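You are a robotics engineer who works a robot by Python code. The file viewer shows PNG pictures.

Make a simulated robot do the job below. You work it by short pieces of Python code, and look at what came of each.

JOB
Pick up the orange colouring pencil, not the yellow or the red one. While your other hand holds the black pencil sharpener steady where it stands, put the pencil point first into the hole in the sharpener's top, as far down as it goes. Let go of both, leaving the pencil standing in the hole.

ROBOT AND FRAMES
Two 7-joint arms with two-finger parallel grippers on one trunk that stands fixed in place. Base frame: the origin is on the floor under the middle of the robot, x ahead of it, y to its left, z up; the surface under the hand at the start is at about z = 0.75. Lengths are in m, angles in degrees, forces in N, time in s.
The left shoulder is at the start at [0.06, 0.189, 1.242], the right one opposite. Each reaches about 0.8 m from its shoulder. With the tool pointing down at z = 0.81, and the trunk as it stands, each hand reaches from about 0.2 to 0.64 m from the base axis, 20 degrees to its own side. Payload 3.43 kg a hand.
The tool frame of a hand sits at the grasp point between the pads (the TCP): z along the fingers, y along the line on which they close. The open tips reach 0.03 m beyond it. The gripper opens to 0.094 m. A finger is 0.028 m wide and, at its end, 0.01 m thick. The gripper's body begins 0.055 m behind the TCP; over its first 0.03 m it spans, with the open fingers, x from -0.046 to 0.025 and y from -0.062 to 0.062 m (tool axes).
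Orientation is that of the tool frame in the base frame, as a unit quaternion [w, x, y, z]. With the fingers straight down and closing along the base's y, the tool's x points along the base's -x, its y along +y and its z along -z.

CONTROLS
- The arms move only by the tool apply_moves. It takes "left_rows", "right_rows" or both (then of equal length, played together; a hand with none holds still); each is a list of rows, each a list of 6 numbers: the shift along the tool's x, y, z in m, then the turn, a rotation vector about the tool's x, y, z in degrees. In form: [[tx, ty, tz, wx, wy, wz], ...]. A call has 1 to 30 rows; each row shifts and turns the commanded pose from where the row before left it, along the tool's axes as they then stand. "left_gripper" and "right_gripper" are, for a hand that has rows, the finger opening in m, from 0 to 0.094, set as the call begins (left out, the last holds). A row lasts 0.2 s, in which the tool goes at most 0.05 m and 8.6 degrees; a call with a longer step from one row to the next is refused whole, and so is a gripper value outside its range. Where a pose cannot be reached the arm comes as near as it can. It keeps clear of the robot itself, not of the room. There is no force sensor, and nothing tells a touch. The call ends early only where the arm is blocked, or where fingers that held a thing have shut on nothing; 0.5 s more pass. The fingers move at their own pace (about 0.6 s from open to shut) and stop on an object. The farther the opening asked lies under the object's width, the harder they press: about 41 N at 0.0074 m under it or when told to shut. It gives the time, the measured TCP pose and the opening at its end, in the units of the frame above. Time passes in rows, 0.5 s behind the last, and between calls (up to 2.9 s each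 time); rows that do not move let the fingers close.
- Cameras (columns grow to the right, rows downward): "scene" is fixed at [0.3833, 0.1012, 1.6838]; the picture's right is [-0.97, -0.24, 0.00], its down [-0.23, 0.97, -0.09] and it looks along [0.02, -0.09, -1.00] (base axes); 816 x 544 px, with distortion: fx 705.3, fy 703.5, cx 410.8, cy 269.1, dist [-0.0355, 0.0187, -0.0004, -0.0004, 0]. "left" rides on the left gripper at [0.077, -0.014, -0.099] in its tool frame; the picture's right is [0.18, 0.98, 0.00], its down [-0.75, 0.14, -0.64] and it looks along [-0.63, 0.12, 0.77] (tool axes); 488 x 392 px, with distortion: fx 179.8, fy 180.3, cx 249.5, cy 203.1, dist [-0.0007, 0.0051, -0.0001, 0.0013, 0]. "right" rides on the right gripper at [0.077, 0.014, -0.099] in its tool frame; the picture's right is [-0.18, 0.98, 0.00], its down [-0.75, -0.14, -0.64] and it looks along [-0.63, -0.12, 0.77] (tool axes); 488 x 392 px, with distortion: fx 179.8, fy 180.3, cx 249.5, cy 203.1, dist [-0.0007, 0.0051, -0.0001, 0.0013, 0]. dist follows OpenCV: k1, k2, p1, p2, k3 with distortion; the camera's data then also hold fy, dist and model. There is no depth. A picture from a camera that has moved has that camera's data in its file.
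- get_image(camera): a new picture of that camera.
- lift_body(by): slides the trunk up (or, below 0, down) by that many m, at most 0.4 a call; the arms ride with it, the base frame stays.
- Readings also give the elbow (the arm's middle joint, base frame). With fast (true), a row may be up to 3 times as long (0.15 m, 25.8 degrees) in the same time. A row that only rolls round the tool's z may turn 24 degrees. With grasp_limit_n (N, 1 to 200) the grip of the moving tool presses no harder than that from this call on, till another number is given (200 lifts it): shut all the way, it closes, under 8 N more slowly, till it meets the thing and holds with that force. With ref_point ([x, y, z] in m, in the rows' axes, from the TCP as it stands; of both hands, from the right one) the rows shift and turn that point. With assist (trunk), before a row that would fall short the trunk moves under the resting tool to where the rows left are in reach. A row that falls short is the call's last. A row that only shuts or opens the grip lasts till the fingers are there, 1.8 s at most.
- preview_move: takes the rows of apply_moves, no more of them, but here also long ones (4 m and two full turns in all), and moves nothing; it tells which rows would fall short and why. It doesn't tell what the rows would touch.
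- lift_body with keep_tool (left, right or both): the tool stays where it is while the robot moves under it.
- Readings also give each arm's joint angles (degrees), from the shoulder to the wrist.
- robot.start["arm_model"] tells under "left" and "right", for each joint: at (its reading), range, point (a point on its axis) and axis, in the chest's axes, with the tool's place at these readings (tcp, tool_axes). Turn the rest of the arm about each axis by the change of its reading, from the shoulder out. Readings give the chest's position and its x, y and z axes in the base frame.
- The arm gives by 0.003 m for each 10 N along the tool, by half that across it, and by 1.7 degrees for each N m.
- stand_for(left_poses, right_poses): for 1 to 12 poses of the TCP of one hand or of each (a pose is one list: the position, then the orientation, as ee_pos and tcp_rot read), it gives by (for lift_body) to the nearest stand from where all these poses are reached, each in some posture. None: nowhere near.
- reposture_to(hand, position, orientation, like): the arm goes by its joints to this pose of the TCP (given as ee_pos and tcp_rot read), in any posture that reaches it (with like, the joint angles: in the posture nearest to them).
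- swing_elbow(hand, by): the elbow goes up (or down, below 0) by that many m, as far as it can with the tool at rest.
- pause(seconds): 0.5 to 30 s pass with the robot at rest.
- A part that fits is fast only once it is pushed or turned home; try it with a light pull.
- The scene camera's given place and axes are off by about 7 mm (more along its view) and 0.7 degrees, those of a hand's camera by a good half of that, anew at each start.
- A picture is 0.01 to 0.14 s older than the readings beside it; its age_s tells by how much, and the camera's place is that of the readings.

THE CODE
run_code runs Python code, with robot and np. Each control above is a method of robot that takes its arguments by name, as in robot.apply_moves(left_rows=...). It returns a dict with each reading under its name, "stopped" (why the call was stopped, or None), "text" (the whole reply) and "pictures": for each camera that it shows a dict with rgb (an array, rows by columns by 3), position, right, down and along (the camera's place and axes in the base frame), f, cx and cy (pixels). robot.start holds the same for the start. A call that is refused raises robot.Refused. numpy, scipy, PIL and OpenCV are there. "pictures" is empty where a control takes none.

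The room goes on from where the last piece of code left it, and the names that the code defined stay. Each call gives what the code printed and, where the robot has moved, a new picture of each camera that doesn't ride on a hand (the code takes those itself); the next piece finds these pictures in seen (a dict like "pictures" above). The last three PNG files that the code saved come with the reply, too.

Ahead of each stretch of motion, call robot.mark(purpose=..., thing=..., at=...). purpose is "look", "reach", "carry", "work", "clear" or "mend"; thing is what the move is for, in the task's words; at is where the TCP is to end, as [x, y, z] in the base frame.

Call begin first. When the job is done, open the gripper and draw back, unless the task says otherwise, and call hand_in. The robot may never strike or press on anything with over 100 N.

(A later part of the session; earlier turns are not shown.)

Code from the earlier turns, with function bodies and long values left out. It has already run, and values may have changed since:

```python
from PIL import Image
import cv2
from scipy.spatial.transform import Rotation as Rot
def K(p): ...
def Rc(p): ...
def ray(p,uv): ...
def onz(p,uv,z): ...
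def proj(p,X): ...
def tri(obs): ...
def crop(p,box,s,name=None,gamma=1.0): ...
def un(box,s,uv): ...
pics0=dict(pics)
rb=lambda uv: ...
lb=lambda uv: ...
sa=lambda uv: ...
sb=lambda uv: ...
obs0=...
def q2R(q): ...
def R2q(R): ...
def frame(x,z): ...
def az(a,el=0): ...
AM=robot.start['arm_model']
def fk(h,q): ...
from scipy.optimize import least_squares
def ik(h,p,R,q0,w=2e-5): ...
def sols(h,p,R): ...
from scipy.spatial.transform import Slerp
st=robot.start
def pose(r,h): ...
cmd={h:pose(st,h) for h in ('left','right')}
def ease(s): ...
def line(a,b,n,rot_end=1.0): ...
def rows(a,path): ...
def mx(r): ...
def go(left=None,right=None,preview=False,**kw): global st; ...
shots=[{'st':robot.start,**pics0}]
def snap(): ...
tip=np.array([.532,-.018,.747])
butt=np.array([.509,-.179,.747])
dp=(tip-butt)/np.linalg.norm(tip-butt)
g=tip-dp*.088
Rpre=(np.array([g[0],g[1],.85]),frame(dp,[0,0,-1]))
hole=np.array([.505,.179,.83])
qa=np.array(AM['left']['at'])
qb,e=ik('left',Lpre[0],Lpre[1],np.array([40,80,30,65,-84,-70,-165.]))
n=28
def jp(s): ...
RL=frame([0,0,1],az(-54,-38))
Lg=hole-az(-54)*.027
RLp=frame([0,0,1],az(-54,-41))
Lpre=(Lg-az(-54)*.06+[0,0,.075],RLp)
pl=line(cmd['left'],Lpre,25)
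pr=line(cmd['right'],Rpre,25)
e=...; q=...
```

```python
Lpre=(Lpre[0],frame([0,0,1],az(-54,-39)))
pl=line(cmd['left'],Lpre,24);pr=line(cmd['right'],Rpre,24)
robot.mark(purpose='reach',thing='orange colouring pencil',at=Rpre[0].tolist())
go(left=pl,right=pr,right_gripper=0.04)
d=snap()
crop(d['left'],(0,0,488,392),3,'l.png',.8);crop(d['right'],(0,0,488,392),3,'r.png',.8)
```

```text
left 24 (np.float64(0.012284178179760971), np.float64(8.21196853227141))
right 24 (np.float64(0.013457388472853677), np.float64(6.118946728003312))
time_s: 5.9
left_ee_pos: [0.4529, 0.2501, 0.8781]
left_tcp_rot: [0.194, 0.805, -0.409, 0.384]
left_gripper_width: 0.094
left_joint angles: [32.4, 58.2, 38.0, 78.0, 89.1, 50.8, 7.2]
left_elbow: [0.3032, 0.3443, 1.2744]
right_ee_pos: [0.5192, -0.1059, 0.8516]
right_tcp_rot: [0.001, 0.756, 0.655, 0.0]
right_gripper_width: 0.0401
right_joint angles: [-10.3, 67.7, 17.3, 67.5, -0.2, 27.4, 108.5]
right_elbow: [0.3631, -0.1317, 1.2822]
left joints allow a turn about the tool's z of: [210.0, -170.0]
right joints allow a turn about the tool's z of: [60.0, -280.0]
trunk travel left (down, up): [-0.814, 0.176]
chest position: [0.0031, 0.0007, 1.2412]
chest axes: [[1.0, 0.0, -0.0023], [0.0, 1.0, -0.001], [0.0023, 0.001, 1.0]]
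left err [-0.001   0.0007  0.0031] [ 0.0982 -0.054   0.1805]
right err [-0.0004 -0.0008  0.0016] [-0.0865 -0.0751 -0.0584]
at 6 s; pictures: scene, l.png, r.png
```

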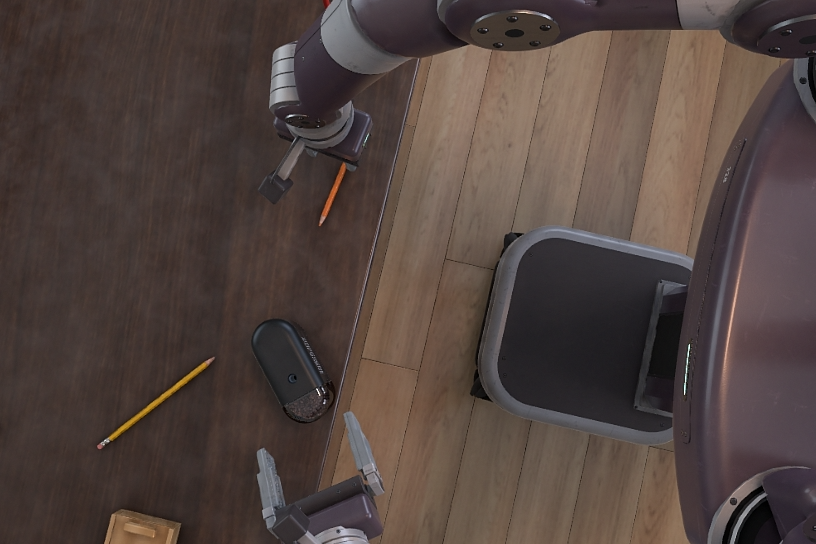

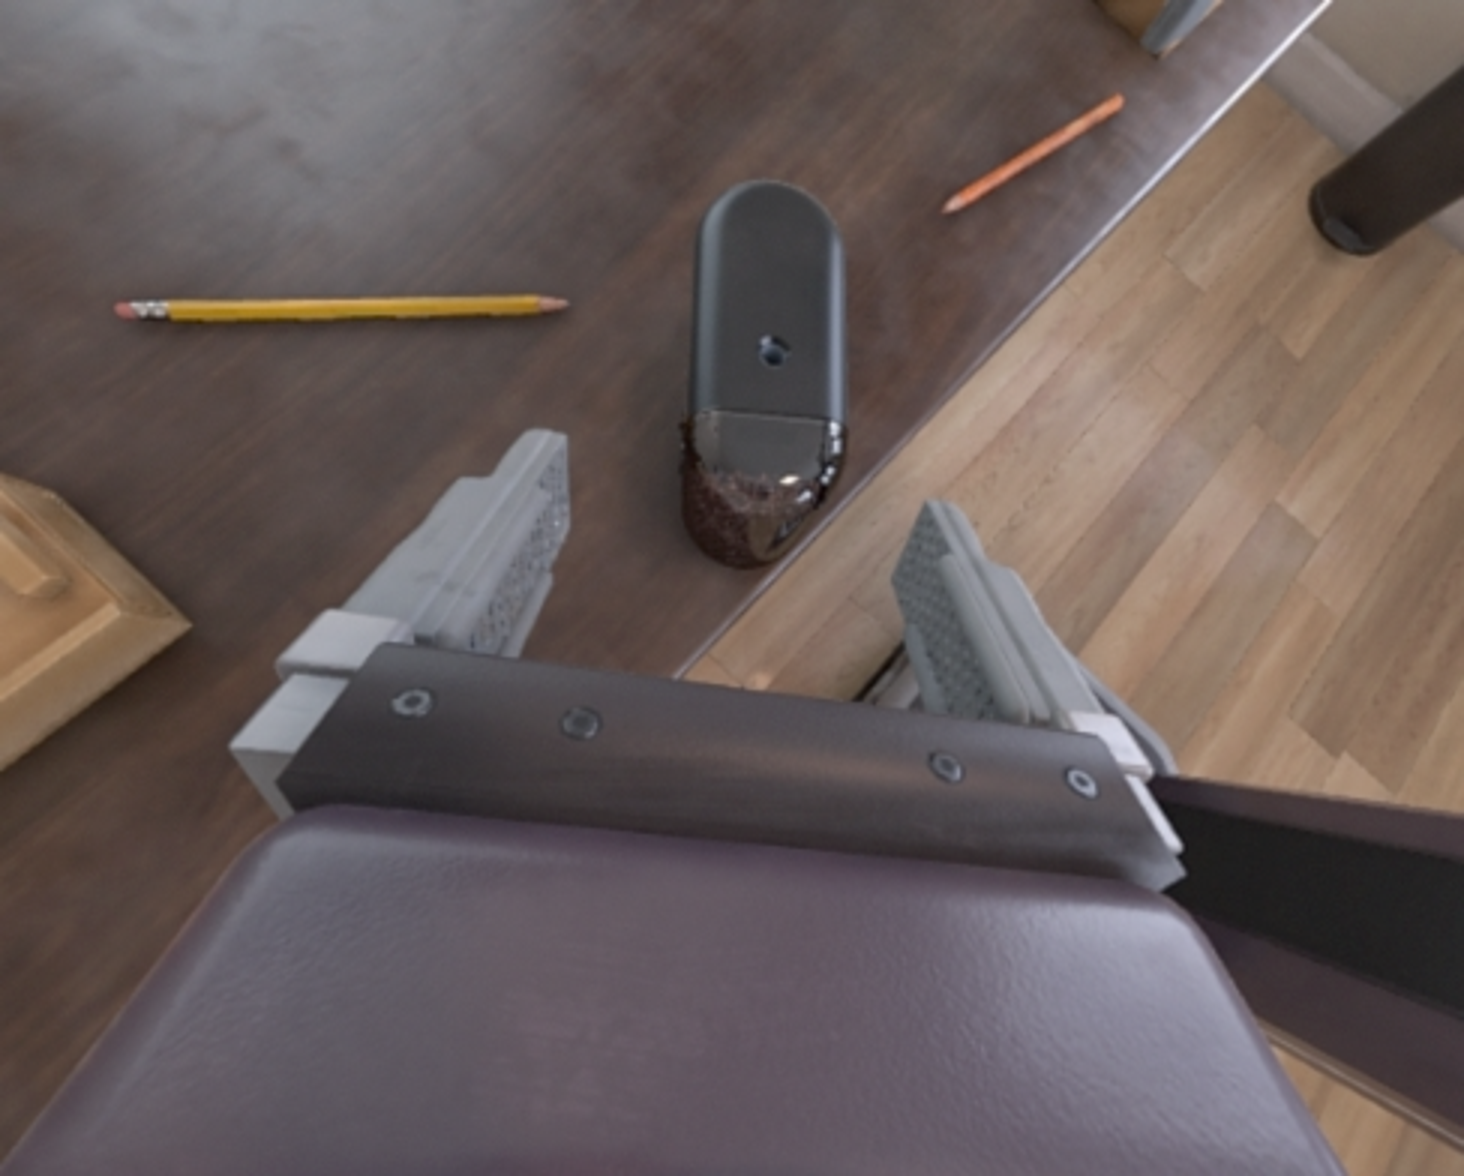

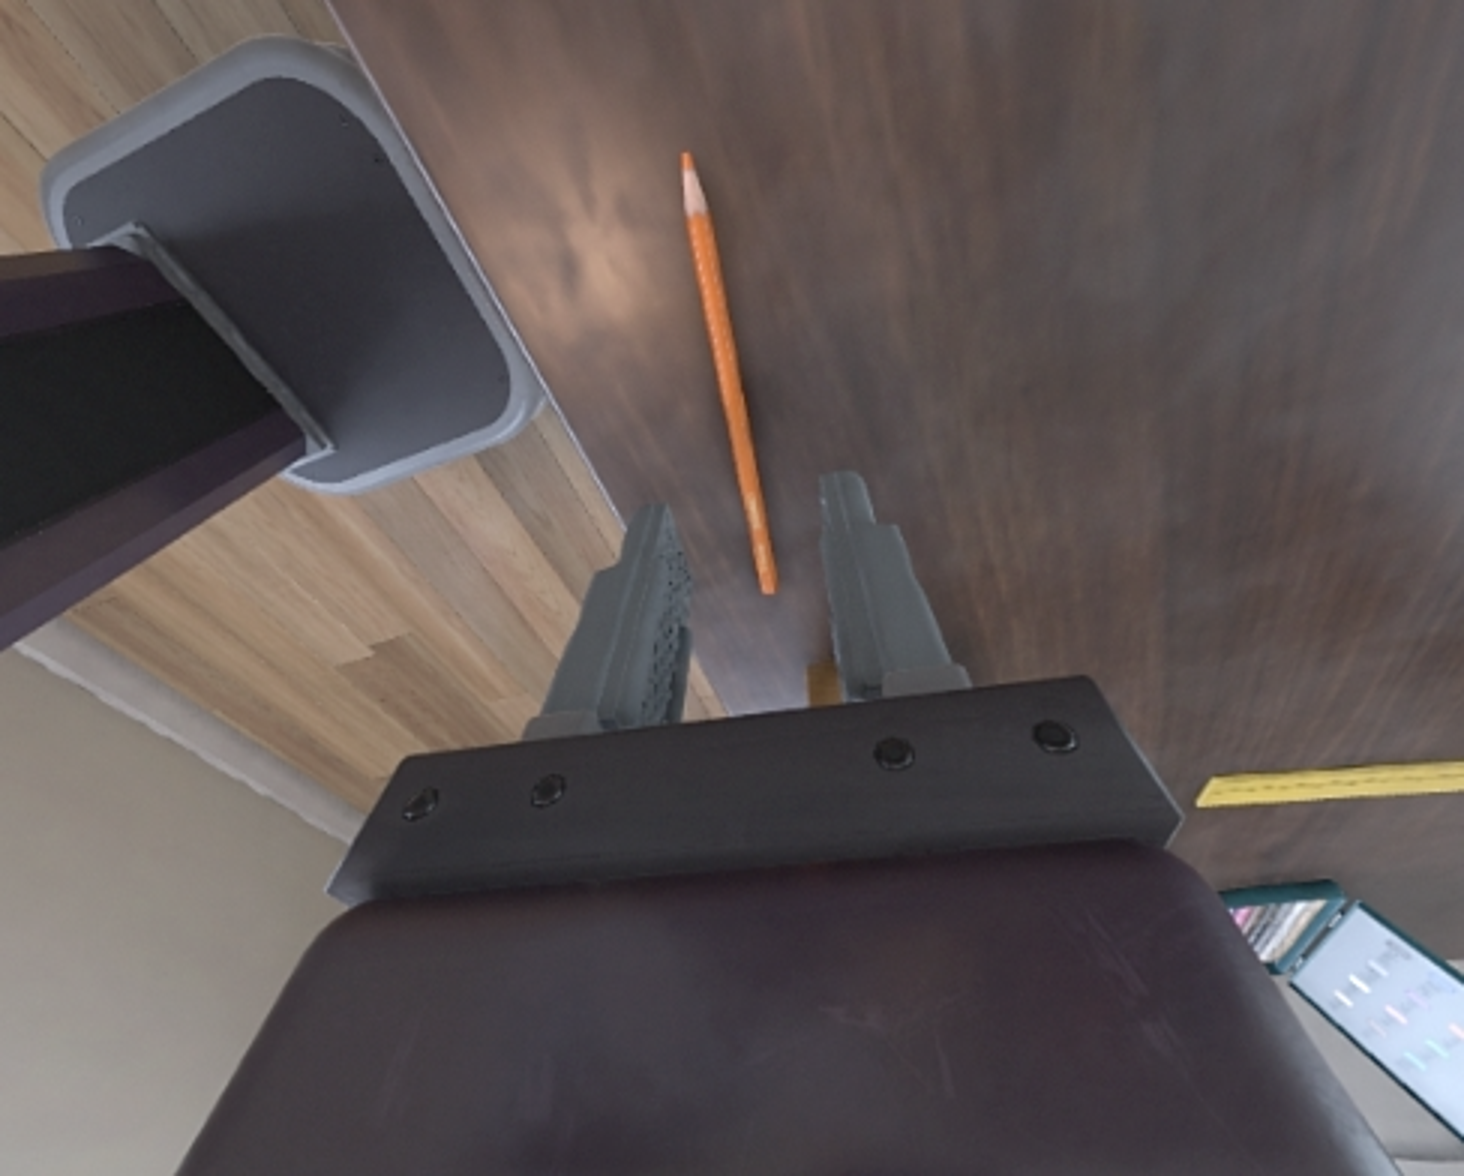

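```python
def avg(c,n=6):
    ps=[robot.get_image(camera=c)['pictures'][c] for _ in range(n)]
    p=dict(ps[-1]);p['rgb']=np.mean([q['rgb'] for q in ps],0).round().astype(np.uint8);return p
def snap(n=4):
    d={'st':st}
    for c in ['scene','left','right']: d[c]=avg(c,n)
    shots.append(d);return d
shots.pop();d=snap()
r=robot.get_image(camera='left');print(r['text'],r.keys())
def tiles(items,half=15,s=12,cols=4,name='t.png',gamma=.8):
    W=2*half*s;o=Image.new('RGB',(cols*W,((len(items)+cols-1)//cols)*W))
    from PIL import ImageDraw
    for i,(p,uv) in enumerate(items):
        M=np.array([[1/s,0,uv[0]-(W/2)/s],[0,1/s,uv[1]-(W/2)/s]])
        a=cv2.warpAffine(((p['rgb']/255.)**gamma*255).astype(np.uint8),M,(W,W),flags=cv2.INTER_CUBIC|cv2.WARP_INVERSE_MAP)
        im=Image.fromarray(a);dr=ImageDraw.Draw(im);c=W//2
        for k in (-1,1):
            dr.line([c+k*5,c,c+k*20,c],fill=(0,255,0));dr.line([c,c+k*5,c,c+k*20],fill=(0,255,0))
        dr.text((3,3),f'{i} {uv[0]:.1f},{uv[1]:.1f}',fill=(255,255,0));dr.rectangle([0,0,W-1,W-1],outline=(0,0,0))
        o.paste(im,((i%cols)*W,(i//cols)*W))
    o.save(name)
u3=lambda uv:un((0,0),3,uv)
O=[]
for k,o in obs0.items():
    for c,(p,uv) in zip(['scene','left','right'],o): O.append([k,0,c,np.array(uv)])
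for k,c,uv in [('tip','left',(942,211)),('butt','left',(1122,100)),('hole','left',(773,350)),('ytip','left',(571,304)),('ybutt','left',(114,311)),('tip','right',(686,151)),('butt','right',(769,592))]:
    O.append([k,1,c,np.array(u3(uv))])
tiles([(shots[i][c],uv) for k,i,c,uv in O],half=10,s=12,cols=6)
for h in ('left','right'):
    p,R=pose(st,h);w=st[h+'_gripper_width']/2
    print(h,R.T@(d[h]['position']-p),R.T@Rc(d[h]))
    for x in (.014,.01,-.01):
        print(x,proj(d[h],[p+R@[x,s*w,.03] for s in(-1,1)])*3+1)
crop(d['scene'],(240,400,400,544),8,'s.png',.8)
crop(d['right'],(180,140,330,250),9,'r.png',.7)
```

```text
taken dict_keys(['stopped', 'text', 'taken', 'pictures'])
left [ 0.0767 -0.0139 -0.0993] [[ 0.1816 -0.7528 -0.6327]
 [ 0.9834  0.1391  0.1167]
 [ 0.0002 -0.6434  0.7656]]
0.014 [[573.8686 447.5771]
 [929.0525 508.1379]]
0.01 [[574.249  462.4273]
 [923.3291 520.8752]]
-0.01 [[575.9642 529.1502]
 [897.4332 578.5398]]
right [ 0.077   0.0136 -0.0993] [[-0.1814 -0.7537 -0.6316]
 [ 0.9834 -0.1391 -0.1165]
 [-0.0001 -0.6423  0.7665]]
0.014 [[667.6657 493.3215]
 [818.9118 467.4178]]
0.01 [[671.7727 506.5727]
 [820.4419 481.5846]]
-0.01 [[690.3495 566.4736]
 [827.3486 545.4112]]
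at 6 s; pictures: t.png, s.png, r.png
```

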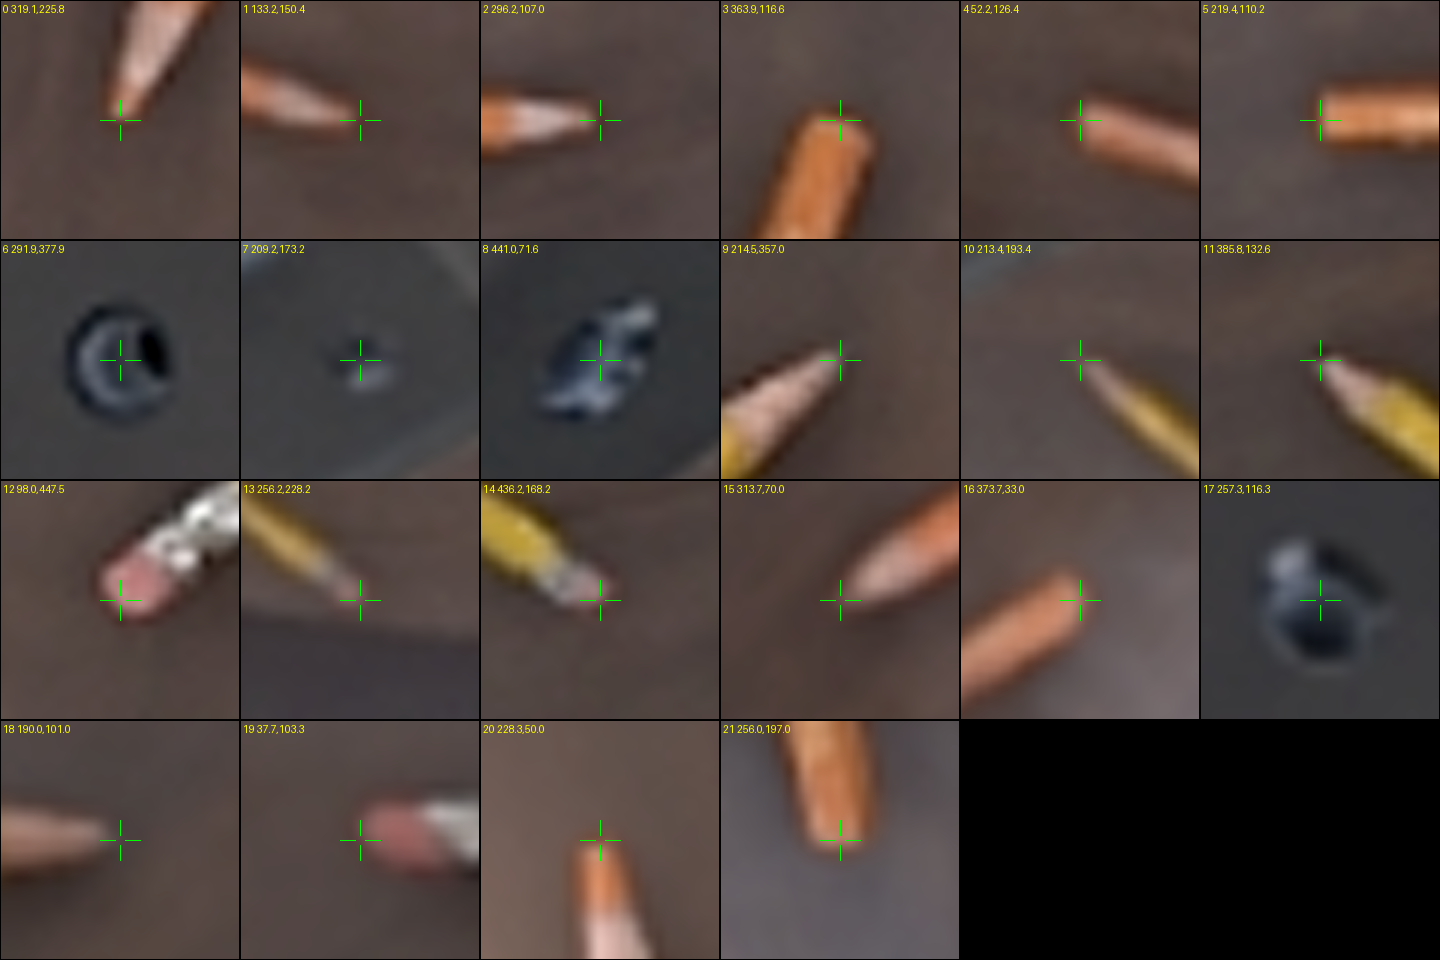

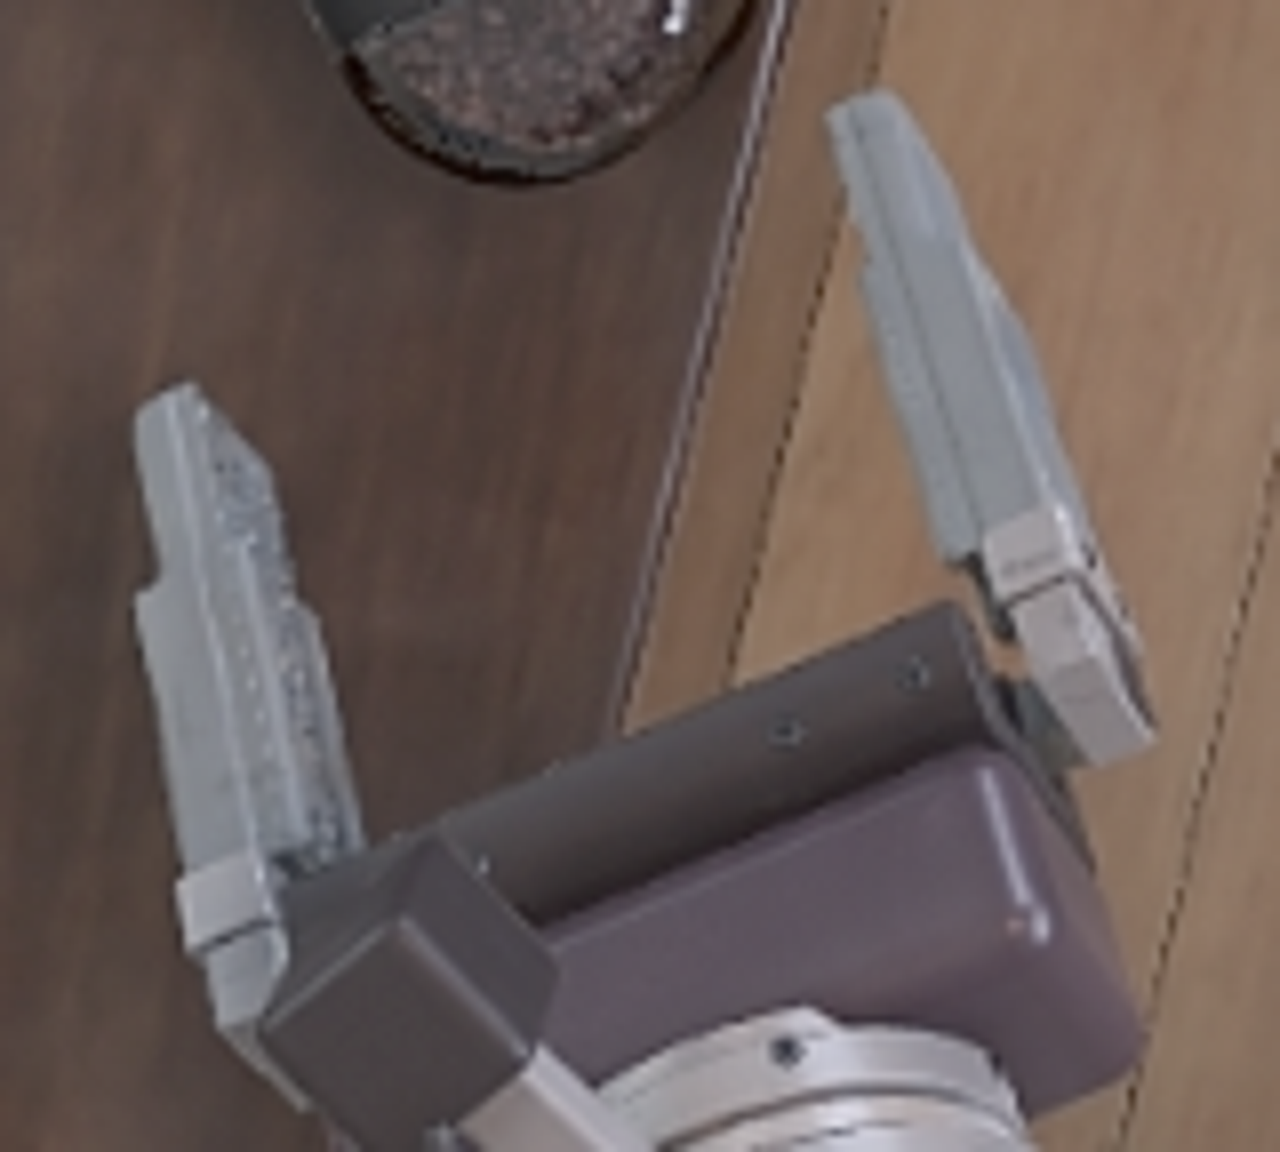

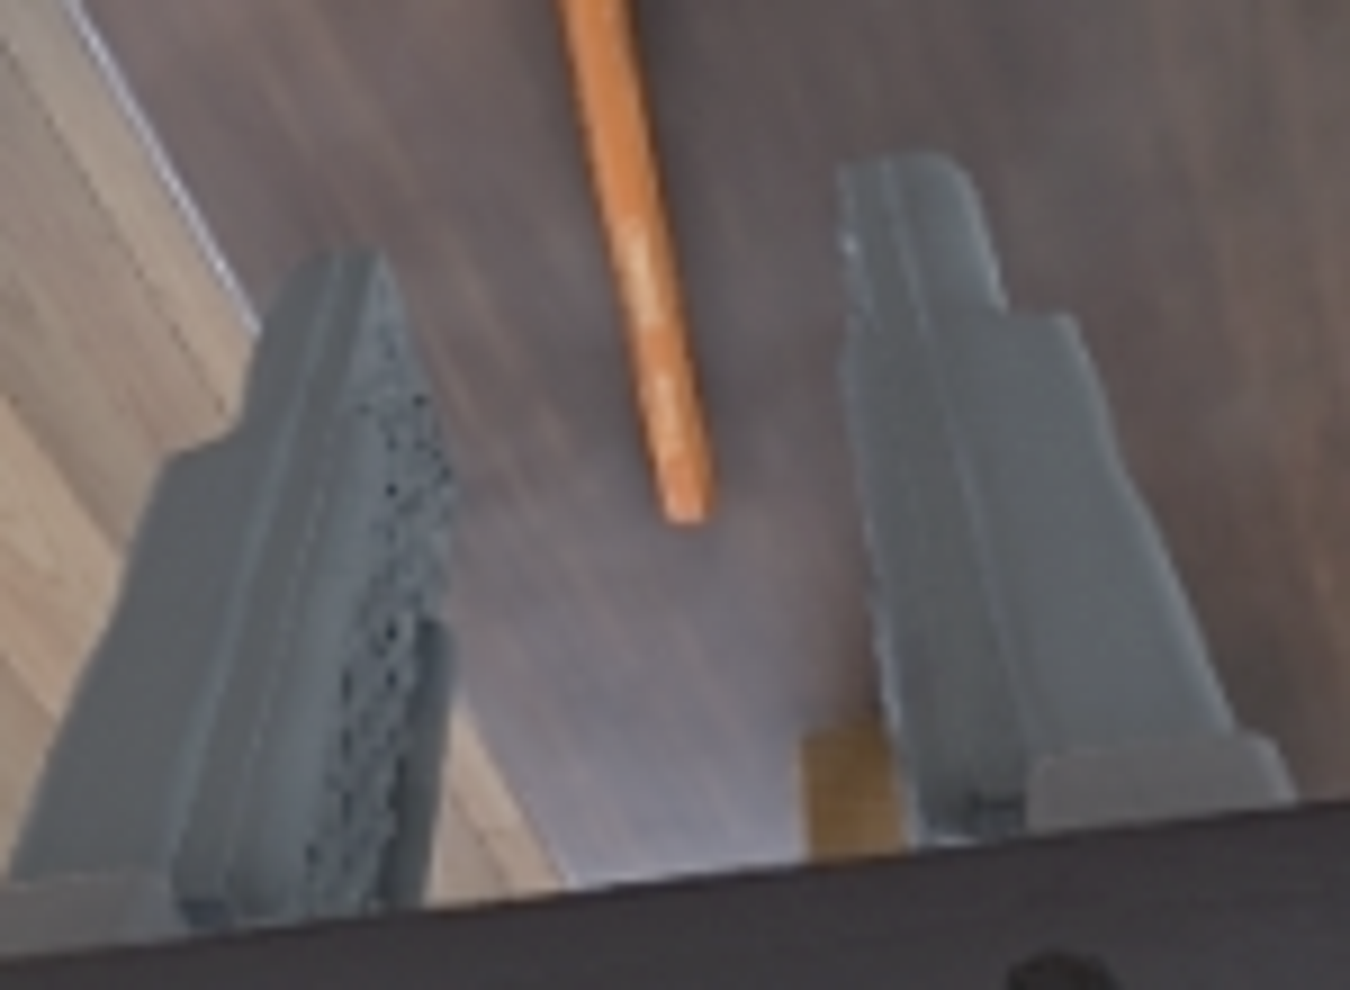

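```python
# refine picks (tile px /12)
adj={0:(0,2),1:(-3,0),2:(-3,-1),3:(1,1),4:(-1,-1),5:(0,-4),6:(0,2),7:(-1,2),8:(0,-1),9:(2,-5),10:(2,-1),11:(-2,-3),12:(-5,0),13:(0,-1),14:(5,-6),15:(6,0),16:(-5,-5),17:(3,1),18:(-12,-7),19:(5,-5),20:(-2,2),21:(-3,3)}
for i,a in adj.items(): O[i][3]=O[i][3]+np.array(a)/12
# gripper features: (name, hand, side, shot, cam, uv)
G=[]
r0=lambda uv:un((110,130),5,uv); r1=lambda uv:un((180,140),9,uv); s1=lambda uv:un((240,400),8,uv)
G+=[('fa','right',-1,0,'right',r0((406,213))),('fa','right',1,0,'right',r0((991,111))),('fb','right',-1,0,'right',r0((463,337))),('fb','right',1,0,'right',r0((989,264)))]
G+=[('fa','right',-1,1,'right',r1((381,247))),('fa','right',1,1,'right',r1((836,165))),('fb','right',-1,1,'right',r1((459,482)))]
G+=[('fa','left',-1,1,'left',u3((568,434))),('fa','left',1,1,'left',u3((926,499))),('fb','left',-1,1,'left',u3((571,523))),('fb','left',1,1,'left',u3((891,578)))]
G+=[('fa','left',-1,1,'scene',s1((192,382))),('fa','left',1,1,'scene',s1((826,112))),('fb','left',-1,1,'scene',s1((268,462)))]
for nm,sd,uv in [('so',-1,(412,702)),('si',-1,(580,723)),('si',1,(946,767)),('so',1,(1080,782))]:G.append((nm,'left',sd,1,'left',u3(uv)))
for nm,sd,uv in [('so',-1,(421,803)),('si',-1,(547,790)),('si',1,(894,753)),('so',1,(1054,737))]:G.append((nm,'right',sd,1,'right',u3(uv)))
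G+=[('so','left',1,1,'scene',s1((916,675))),('si','left',1,1,'scene',s1((787,732)))]
tiles([(shots[i][c],uv) for _,_,_,i,c,uv in G],half=10,s=12,cols=6,gamma=.6)
CN=['scene','left','right']
def corr(p,c,C=None):
    C=CAL if C is None else C;v=C[c];R=Rc(p);q=dict(p)
    q['position']=np.array(p['position'])+R@v[:3];R2=R@Rot.from_rotvec(v[3:]).as_matrix()
    q['right'],q['down'],q['along']=R2.T;return q
P0={'tip':tip,'butt':butt,'hole':hole,'ytip':np.array([.625,.183,.747]),'ybutt':np.array([.746,.335,.747])}
G0={'fa':[.013,0,.03],'fb':[-.013,0,.03],'so':[.025,.043,-.065],'si':[.025,.022,-.065]}
def BA(O,G,P0,flat=('tip','butt','ytip','ybutt'),T=[]):
    pn=list(P0);gn=list(G0)
    x0=np.r_[np.zeros(18),np.concatenate([P0[k] for k in pn]),np.concatenate([G0[k] for k in gn]),.745]
    def unp(x):
        C={c:x[6*i:6*i+6] for i,c in enumerate(CN)};P={k:x[18+3*i:21+3*i] for i,k in enumerate(pn)};o=18+3*len(pn)
        return C,P,{k:x[o+3*i:o+3+3*i] for i,k in enumerate(gn)},x[-1]
    def f(x,show=False):
        C,P,Gp,zt=unp(x);r=[];cam={(i,c):corr(s[c],c,C) for i,s in enumerate(shots) for c in CN}
        for k,i,c,uv in O:
            e=proj(cam[i,c],P[k])[0]-uv;r+=list(e/.4)
            if show:print(k,i,c,e.round(2))
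        for nm,h,sd,i,c,uv in G:
            p,R=pose(shots[i]['st'],h);v=Gp[nm].copy()
            if nm[0]=='f':v[1]+=shots[i]['st'][h+'_gripper_width']/2
            v[1]*=sd;e=proj(cam[i,c],p+R@v)[0]-uv;r+=list(e/(.5 if nm[0]=='f' else .8))
            if show:print(nm,h,sd,i,c,e.round(2))
        for (a,ua,b,ub,W) in T:
            r+=list(W@(onz(cam[a],ua,zt)-onz(cam[b],ub,zt))[:2])
        r+=list(C['scene']/[.006,.006,.012,.01,.01,.01])
        for c in CN[1:]:r+=list(C[c]/[.003,.003,.005,.006,.006,.006])
        for k in flat:r.append((P[k][2]-zt-.0036)/.0005)
        r+=[(Gp['fa'][2]-.03)/.0005,(Gp['fb'][2]-Gp['fa'][2])/.0002,(Gp['fa'][0]+Gp['fb'][0])/.0005,Gp['fa'][1]/.0005,(Gp['fb'][1]-Gp['fa'][1])/.0002]
        return np.array(r)
    s=least_squares(f,x0,loss='soft_l1',x_scale=.001);f(s.x,True)
    sd=np.sqrt(np.diag(np.linalg.inv(s.jac.T@s.jac)))
    print('cost',s.cost,len(s.fun));print(unp(s.x));print('sd',unp(sd));return unp(s.x)
CAL,P,GP,ZT=BA(O,G,P0)
```

```text
tip 0 scene [-0.14 -0.29]
tip 0 left [-0.89 -0.04]
tip 0 right [-0.49 -0.17]
butt 0 scene [0.36 0.2 ]
butt 0 left [-0.15  0.14]
butt 0 right [-0.14  0.15]
hole 0 scene [-0.05  0.36]
hole 0 left [-0.18 -0.11]
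hole 0 right [-0.01  0.42]
ytip 0 scene [-0.01 -0.25]
ytip 0 left [0.14 0.1 ]
ytip 0 right [0.57 0.12]
ybutt 0 scene [-0.07  0.2 ]
ybutt 0 left [0.11 0.02]
ybutt 0 right [-0.11  0.06]
tip 1 left [-0.28 -0.  ]
butt 1 left [0.55 0.13]
hole 1 left [0.23 0.09]
ytip 1 left [0.13 0.04]
ybutt 1 left [ 0.16 -0.05]
tip 1 right [-0.2  -0.22]
butt 1 right [ 0.86 -0.97]
fa right -1 0 right [1.79 0.16]
fa right 1 0 right [-0.36  0.38]
fb right -1 0 right [1.61 0.09]
fb right 1 0 right [-0.32 -1.34]
fa right -1 1 right [-0.12 -0.12]
fa right 1 1 right [0.67 0.03]
fb right -1 1 right [-0.28 -0.01]
fa left -1 1 left [-0.33  0.01]
fa left 1 1 left [ 0.18 -0.34]
fb left -1 1 left [-0.35  0.92]
fb left 1 1 left [ 0.08 -0.37]
fa left -1 1 scene [ 0.28 -0.26]
fa left 1 1 scene [-0.52 -0.22]
fb left -1 1 scene [0.14 0.64]
so left -1 1 left [0.29 0.19]
si left -1 1 left [-0.03 -0.05]
si left 1 1 left [-0.14 -0.22]
so left 1 1 left [-0.03 -0.  ]
so right -1 1 right [-0.18  0.2 ]
si right -1 1 right [-0.18  0.17]
si right 1 1 right [-0.1   0.23]
so right 1 1 right [ 0.12 -0.24]
so left 1 1 scene [ 0.03 -0.31]
si left 1 1 scene [ 0.03 -0.4 ]
cost 29.59201190113695 119
({'scene': array([ 0.0068, -0.0095,  0.0049, -0.0039,  0.0029,  0.0117]), 'left': array([ 0.0017,  0.0028, -0.002 , -0.0074, -0.0024, -0.0061]), 'right': array([ 0.0015, -0.0006, -0.005 , -0.0005, -0.01  ,  0.0026])}, {'tip': array([ 0.5281, -0.0214,  0.753 ]), 'butt': array([ 0.5036, -0.1794,  0.7531]), 'hole': array([0.5026, 0.174 , 0.8378]), 'ytip': array([0.6205, 0.1774, 0.7529]), 'ybutt': array([0.7402, 0.3268, 0.7531])}, {'fa': array([0.0137, 0.0011, 0.0297]), 'fb': array([-0.0136,  0.0011,  0.0297]), 'so': array([ 0.0239,  0.0401, -0.0644]), 'si': array([ 0.024 ,  0.0221, -0.0645])}, np.float64(0.749394894822604))
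sd ({'scene': array([0.0034, 0.0038, 0.0023, 0.0041, 0.0039, 0.0024]), 'left': array([0.0002, 0.0006, 0.001 , 0.0016, 0.0011, 0.0017]), 'right': array([0.0003, 0.0006, 0.001 , 0.0023, 0.0018, 0.0017])}, {'tip': array([0.0004, 0.0004, 0.0009]), 'butt': array([0.0007, 0.0008, 0.001 ]), 'hole': array([0.0004, 0.0005, 0.0009]), 'ytip': array([0.0007, 0.0006, 0.001 ]), 'ybutt': array([0.0012, 0.0007, 0.001 ])}, {'fa': array([0.0003, 0.0003, 0.0005]), 'fb': array([0.0003, 0.0003, 0.0006]), 'so': array([0.0009, 0.0006, 0.001 ]), 'si': array([0.0009, 0.0004, 0.001 ])}, np.float64(0.0009172783708893704))
at 6 s; pictures: t.png
```

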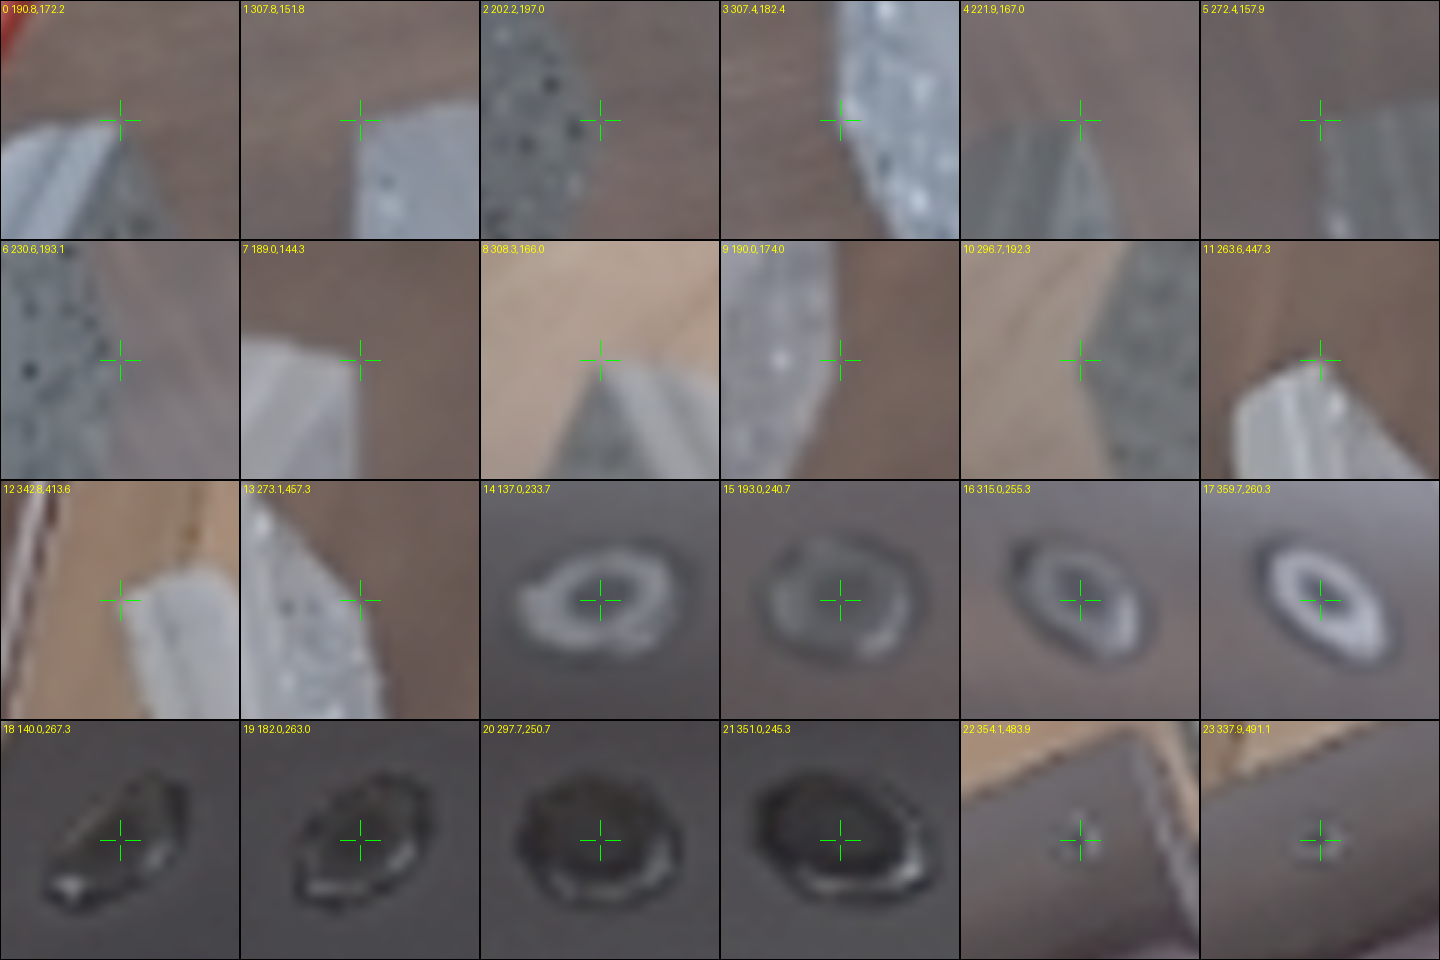

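```python
def rect(p,c,ctr,ex,ey,w,h,res,gamma=.7):
    q=corr(p,c);nx,ny=int(w/res),int(h/res)
    X,Y=np.meshgrid((np.arange(nx)-nx/2)*res,(np.arange(ny)-ny/2)*res)
    Pw=np.array(ctr)+X[...,None]*np.array(ex)+Y[...,None]*np.array(ey)
    uv=proj(q,Pw.reshape(-1,3)).reshape(ny,nx,2).astype(np.float32)
    return cv2.remap(((p['rgb']/255.)**gamma*255).astype(np.uint8),uv[...,0],uv[...,1],cv2.INTER_CUBIC)
hole=P['hole'];ims=[]
for p,c,z in ((d['left'],'left',.838),(d['left'],'left',.83),(d['scene'],'scene',.83)):
    a=rect(p,c,[hole[0],hole[1],z],az(-144),az(126),.1,.2,.0002)
    for k in range(0,500,50):a[:,k]=a[:,k]*.6+np.array([0,100,0])
    for k in range(0,1000,50):a[k]=a[k]*.6+np.array([0,100,0])
    ims.append(a)
Image.fromarray(np.hstack(ims)).save('t.png')
tip,butt=P['tip'],P['butt'];dp=(tip-butt)/np.linalg.norm(tip-butt);dn=np.cross([0,0,1],dp)
a=rect(d['right'],'right',(tip+butt)/2,dp,-dn,.18,.03,.000125);Image.fromarray(a).save('r.png')
print(np.linalg.norm(tip-butt),np.degrees(np.arctan2(dp[1],dp[0])))
```

```text
0.1598755857545136 81.17089063678516
at 6 s; pictures: t.png, r.png
```

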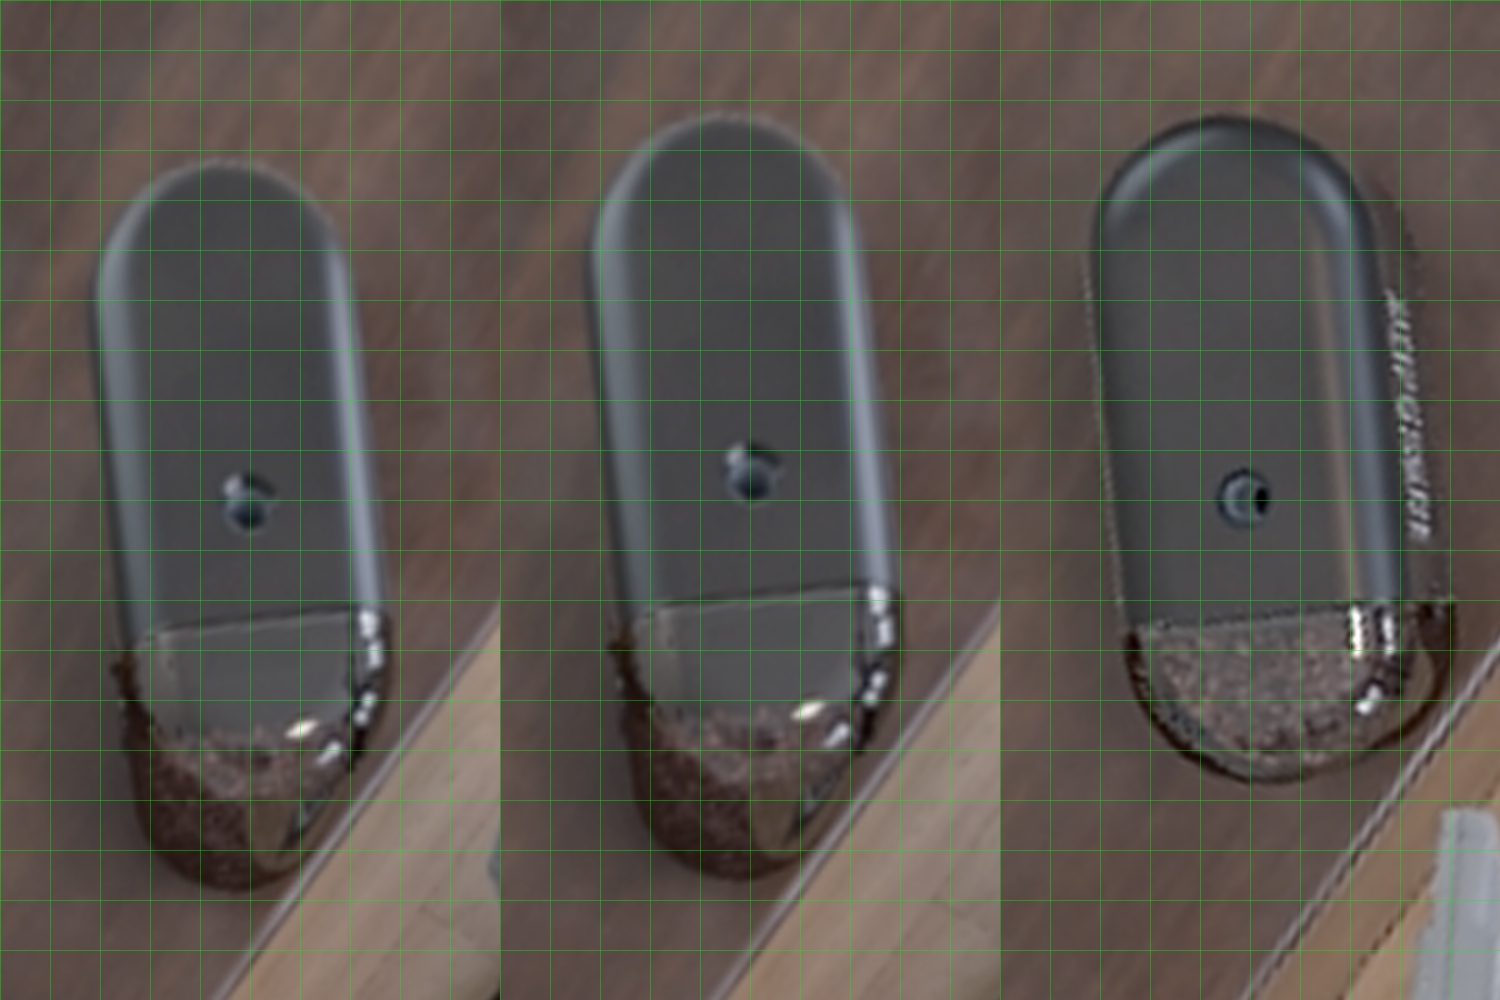

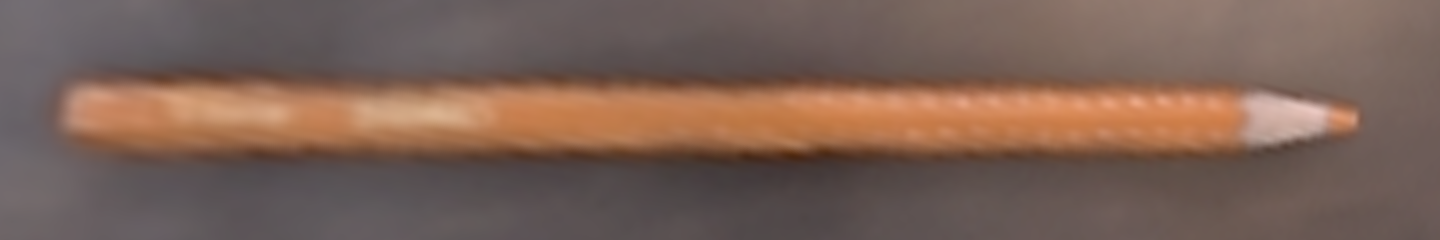

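```python
def rebase(*hs):
    for h in hs: cmd[h]=pose(st,h)
rebase('left','right')
dp[2]=0;g=tip-dp*.090
Rg=(np.array([g[0],g[1],.7815]),frame(dp,[0,0,-1]))
HA=-48.2
RL=frame([0,0,1],az(HA,-36));Lg=hole-az(HA)*.023;Lg[2]=.805
pl=line(cmd['left'],(Lg,RL),10,rot_end=.8);pr=line(cmd['right'],Rg,10)
go(left=pl,right=pr,preview=True)
robot.mark(purpose='reach',thing='orange colouring pencil',at=Rg[0].tolist())
go(left=pl,right=pr,right_gripper=0.026)
d=snap()
crop(d['left'],(0,0,488,392),3,'l.png',.8);crop(d['right'],(0,0,488,392),3,'r.png',.8)
for c in ('left','right'):
    print(c,{k:proj(corr(d[c],c),v)[0].round(1) for k,v in P.items()})
it=[(k,c) for c in('left','right') for k in P if c=='left' or k in('tip','butt')]
print(it)
tiles([(d[c],proj(corr(d[c],c),P[k])[0]) for k,c in it],half=15,s=12)
```

```text
left 10 (np.float64(0.014804093322759612), np.float64(1.1732670786862416))
right 10 (np.float64(0.0104210624186089), np.float64(0.0963072749631863))
every row is in reach
left 10 (np.float64(0.014804093322759612), np.float64(1.1732670786862416))
right 10 (np.float64(0.0104210624186089), np.float64(0.0963072749631863))
time_s: 8.3
left_ee_pos: [0.4865, 0.19, 0.8044]
left_tcp_rot: [0.187, 0.814, -0.362, 0.415]
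left_gripper_width: 0.094
left_joint angles: [21.6, 73.8, 38.7, 63.8, 107.5, 52.9, 4.6]
left_elbow: [0.3278, 0.2954, 1.194]
right_ee_pos: [0.5155, -0.1107, 0.7822]
right_tcp_rot: [0.003, 0.759, 0.652, 0.003]
right_gripper_width: 0.0261
right_joint angles: [-9.9, 79.9, 16.4, 58.3, -0.3, 24.9, 108.7]
right_elbow: [0.3672, -0.1349, 1.2187]
left joints allow a turn about the tool's z of: [200.0, -170.0]
right joints allow a turn about the tool's z of: [60.0, -280.0]
trunk travel left (down, up): [-0.814, 0.176]
chest position: [0.0033, 0.0003, 1.2412]
chest axes: [[1.0, 0.0, -0.0025], [0.0, 1.0, -0.0006], [0.0025, 0.0006, 1.0]]
left err [-0.0008 -0.0011 -0.0006] [-0.248   0.0834  0.1329]
right err [ 0.0012 -0.0004  0.0007] [-0.0374 -0.4844  0.1559]
left {'tip': array([341.5,  81.9]), 'butt': array([417.6,  45.3]), 'hole': array([258.3, 137.9]), 'ytip': array([167. , 104.6]), 'ybutt': array([-76.4,  82.5])}
right {'tip': array([217.5,  36.1]), 'butt': array([260.9, 231.1]), 'hole': array([537.4, 659.7]), 'ytip': array([ 162.7, 8522. ]), 'ybutt': array([161.9, 742.1])}
[('tip', 'left'), ('butt', 'left'), ('hole', 'left'), ('ytip', 'left'), ('ybutt', 'left'), ('tip', 'right'), ('butt', 'right')]
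at 8 s; pictures: scene, l.png, r.png, t.png
```

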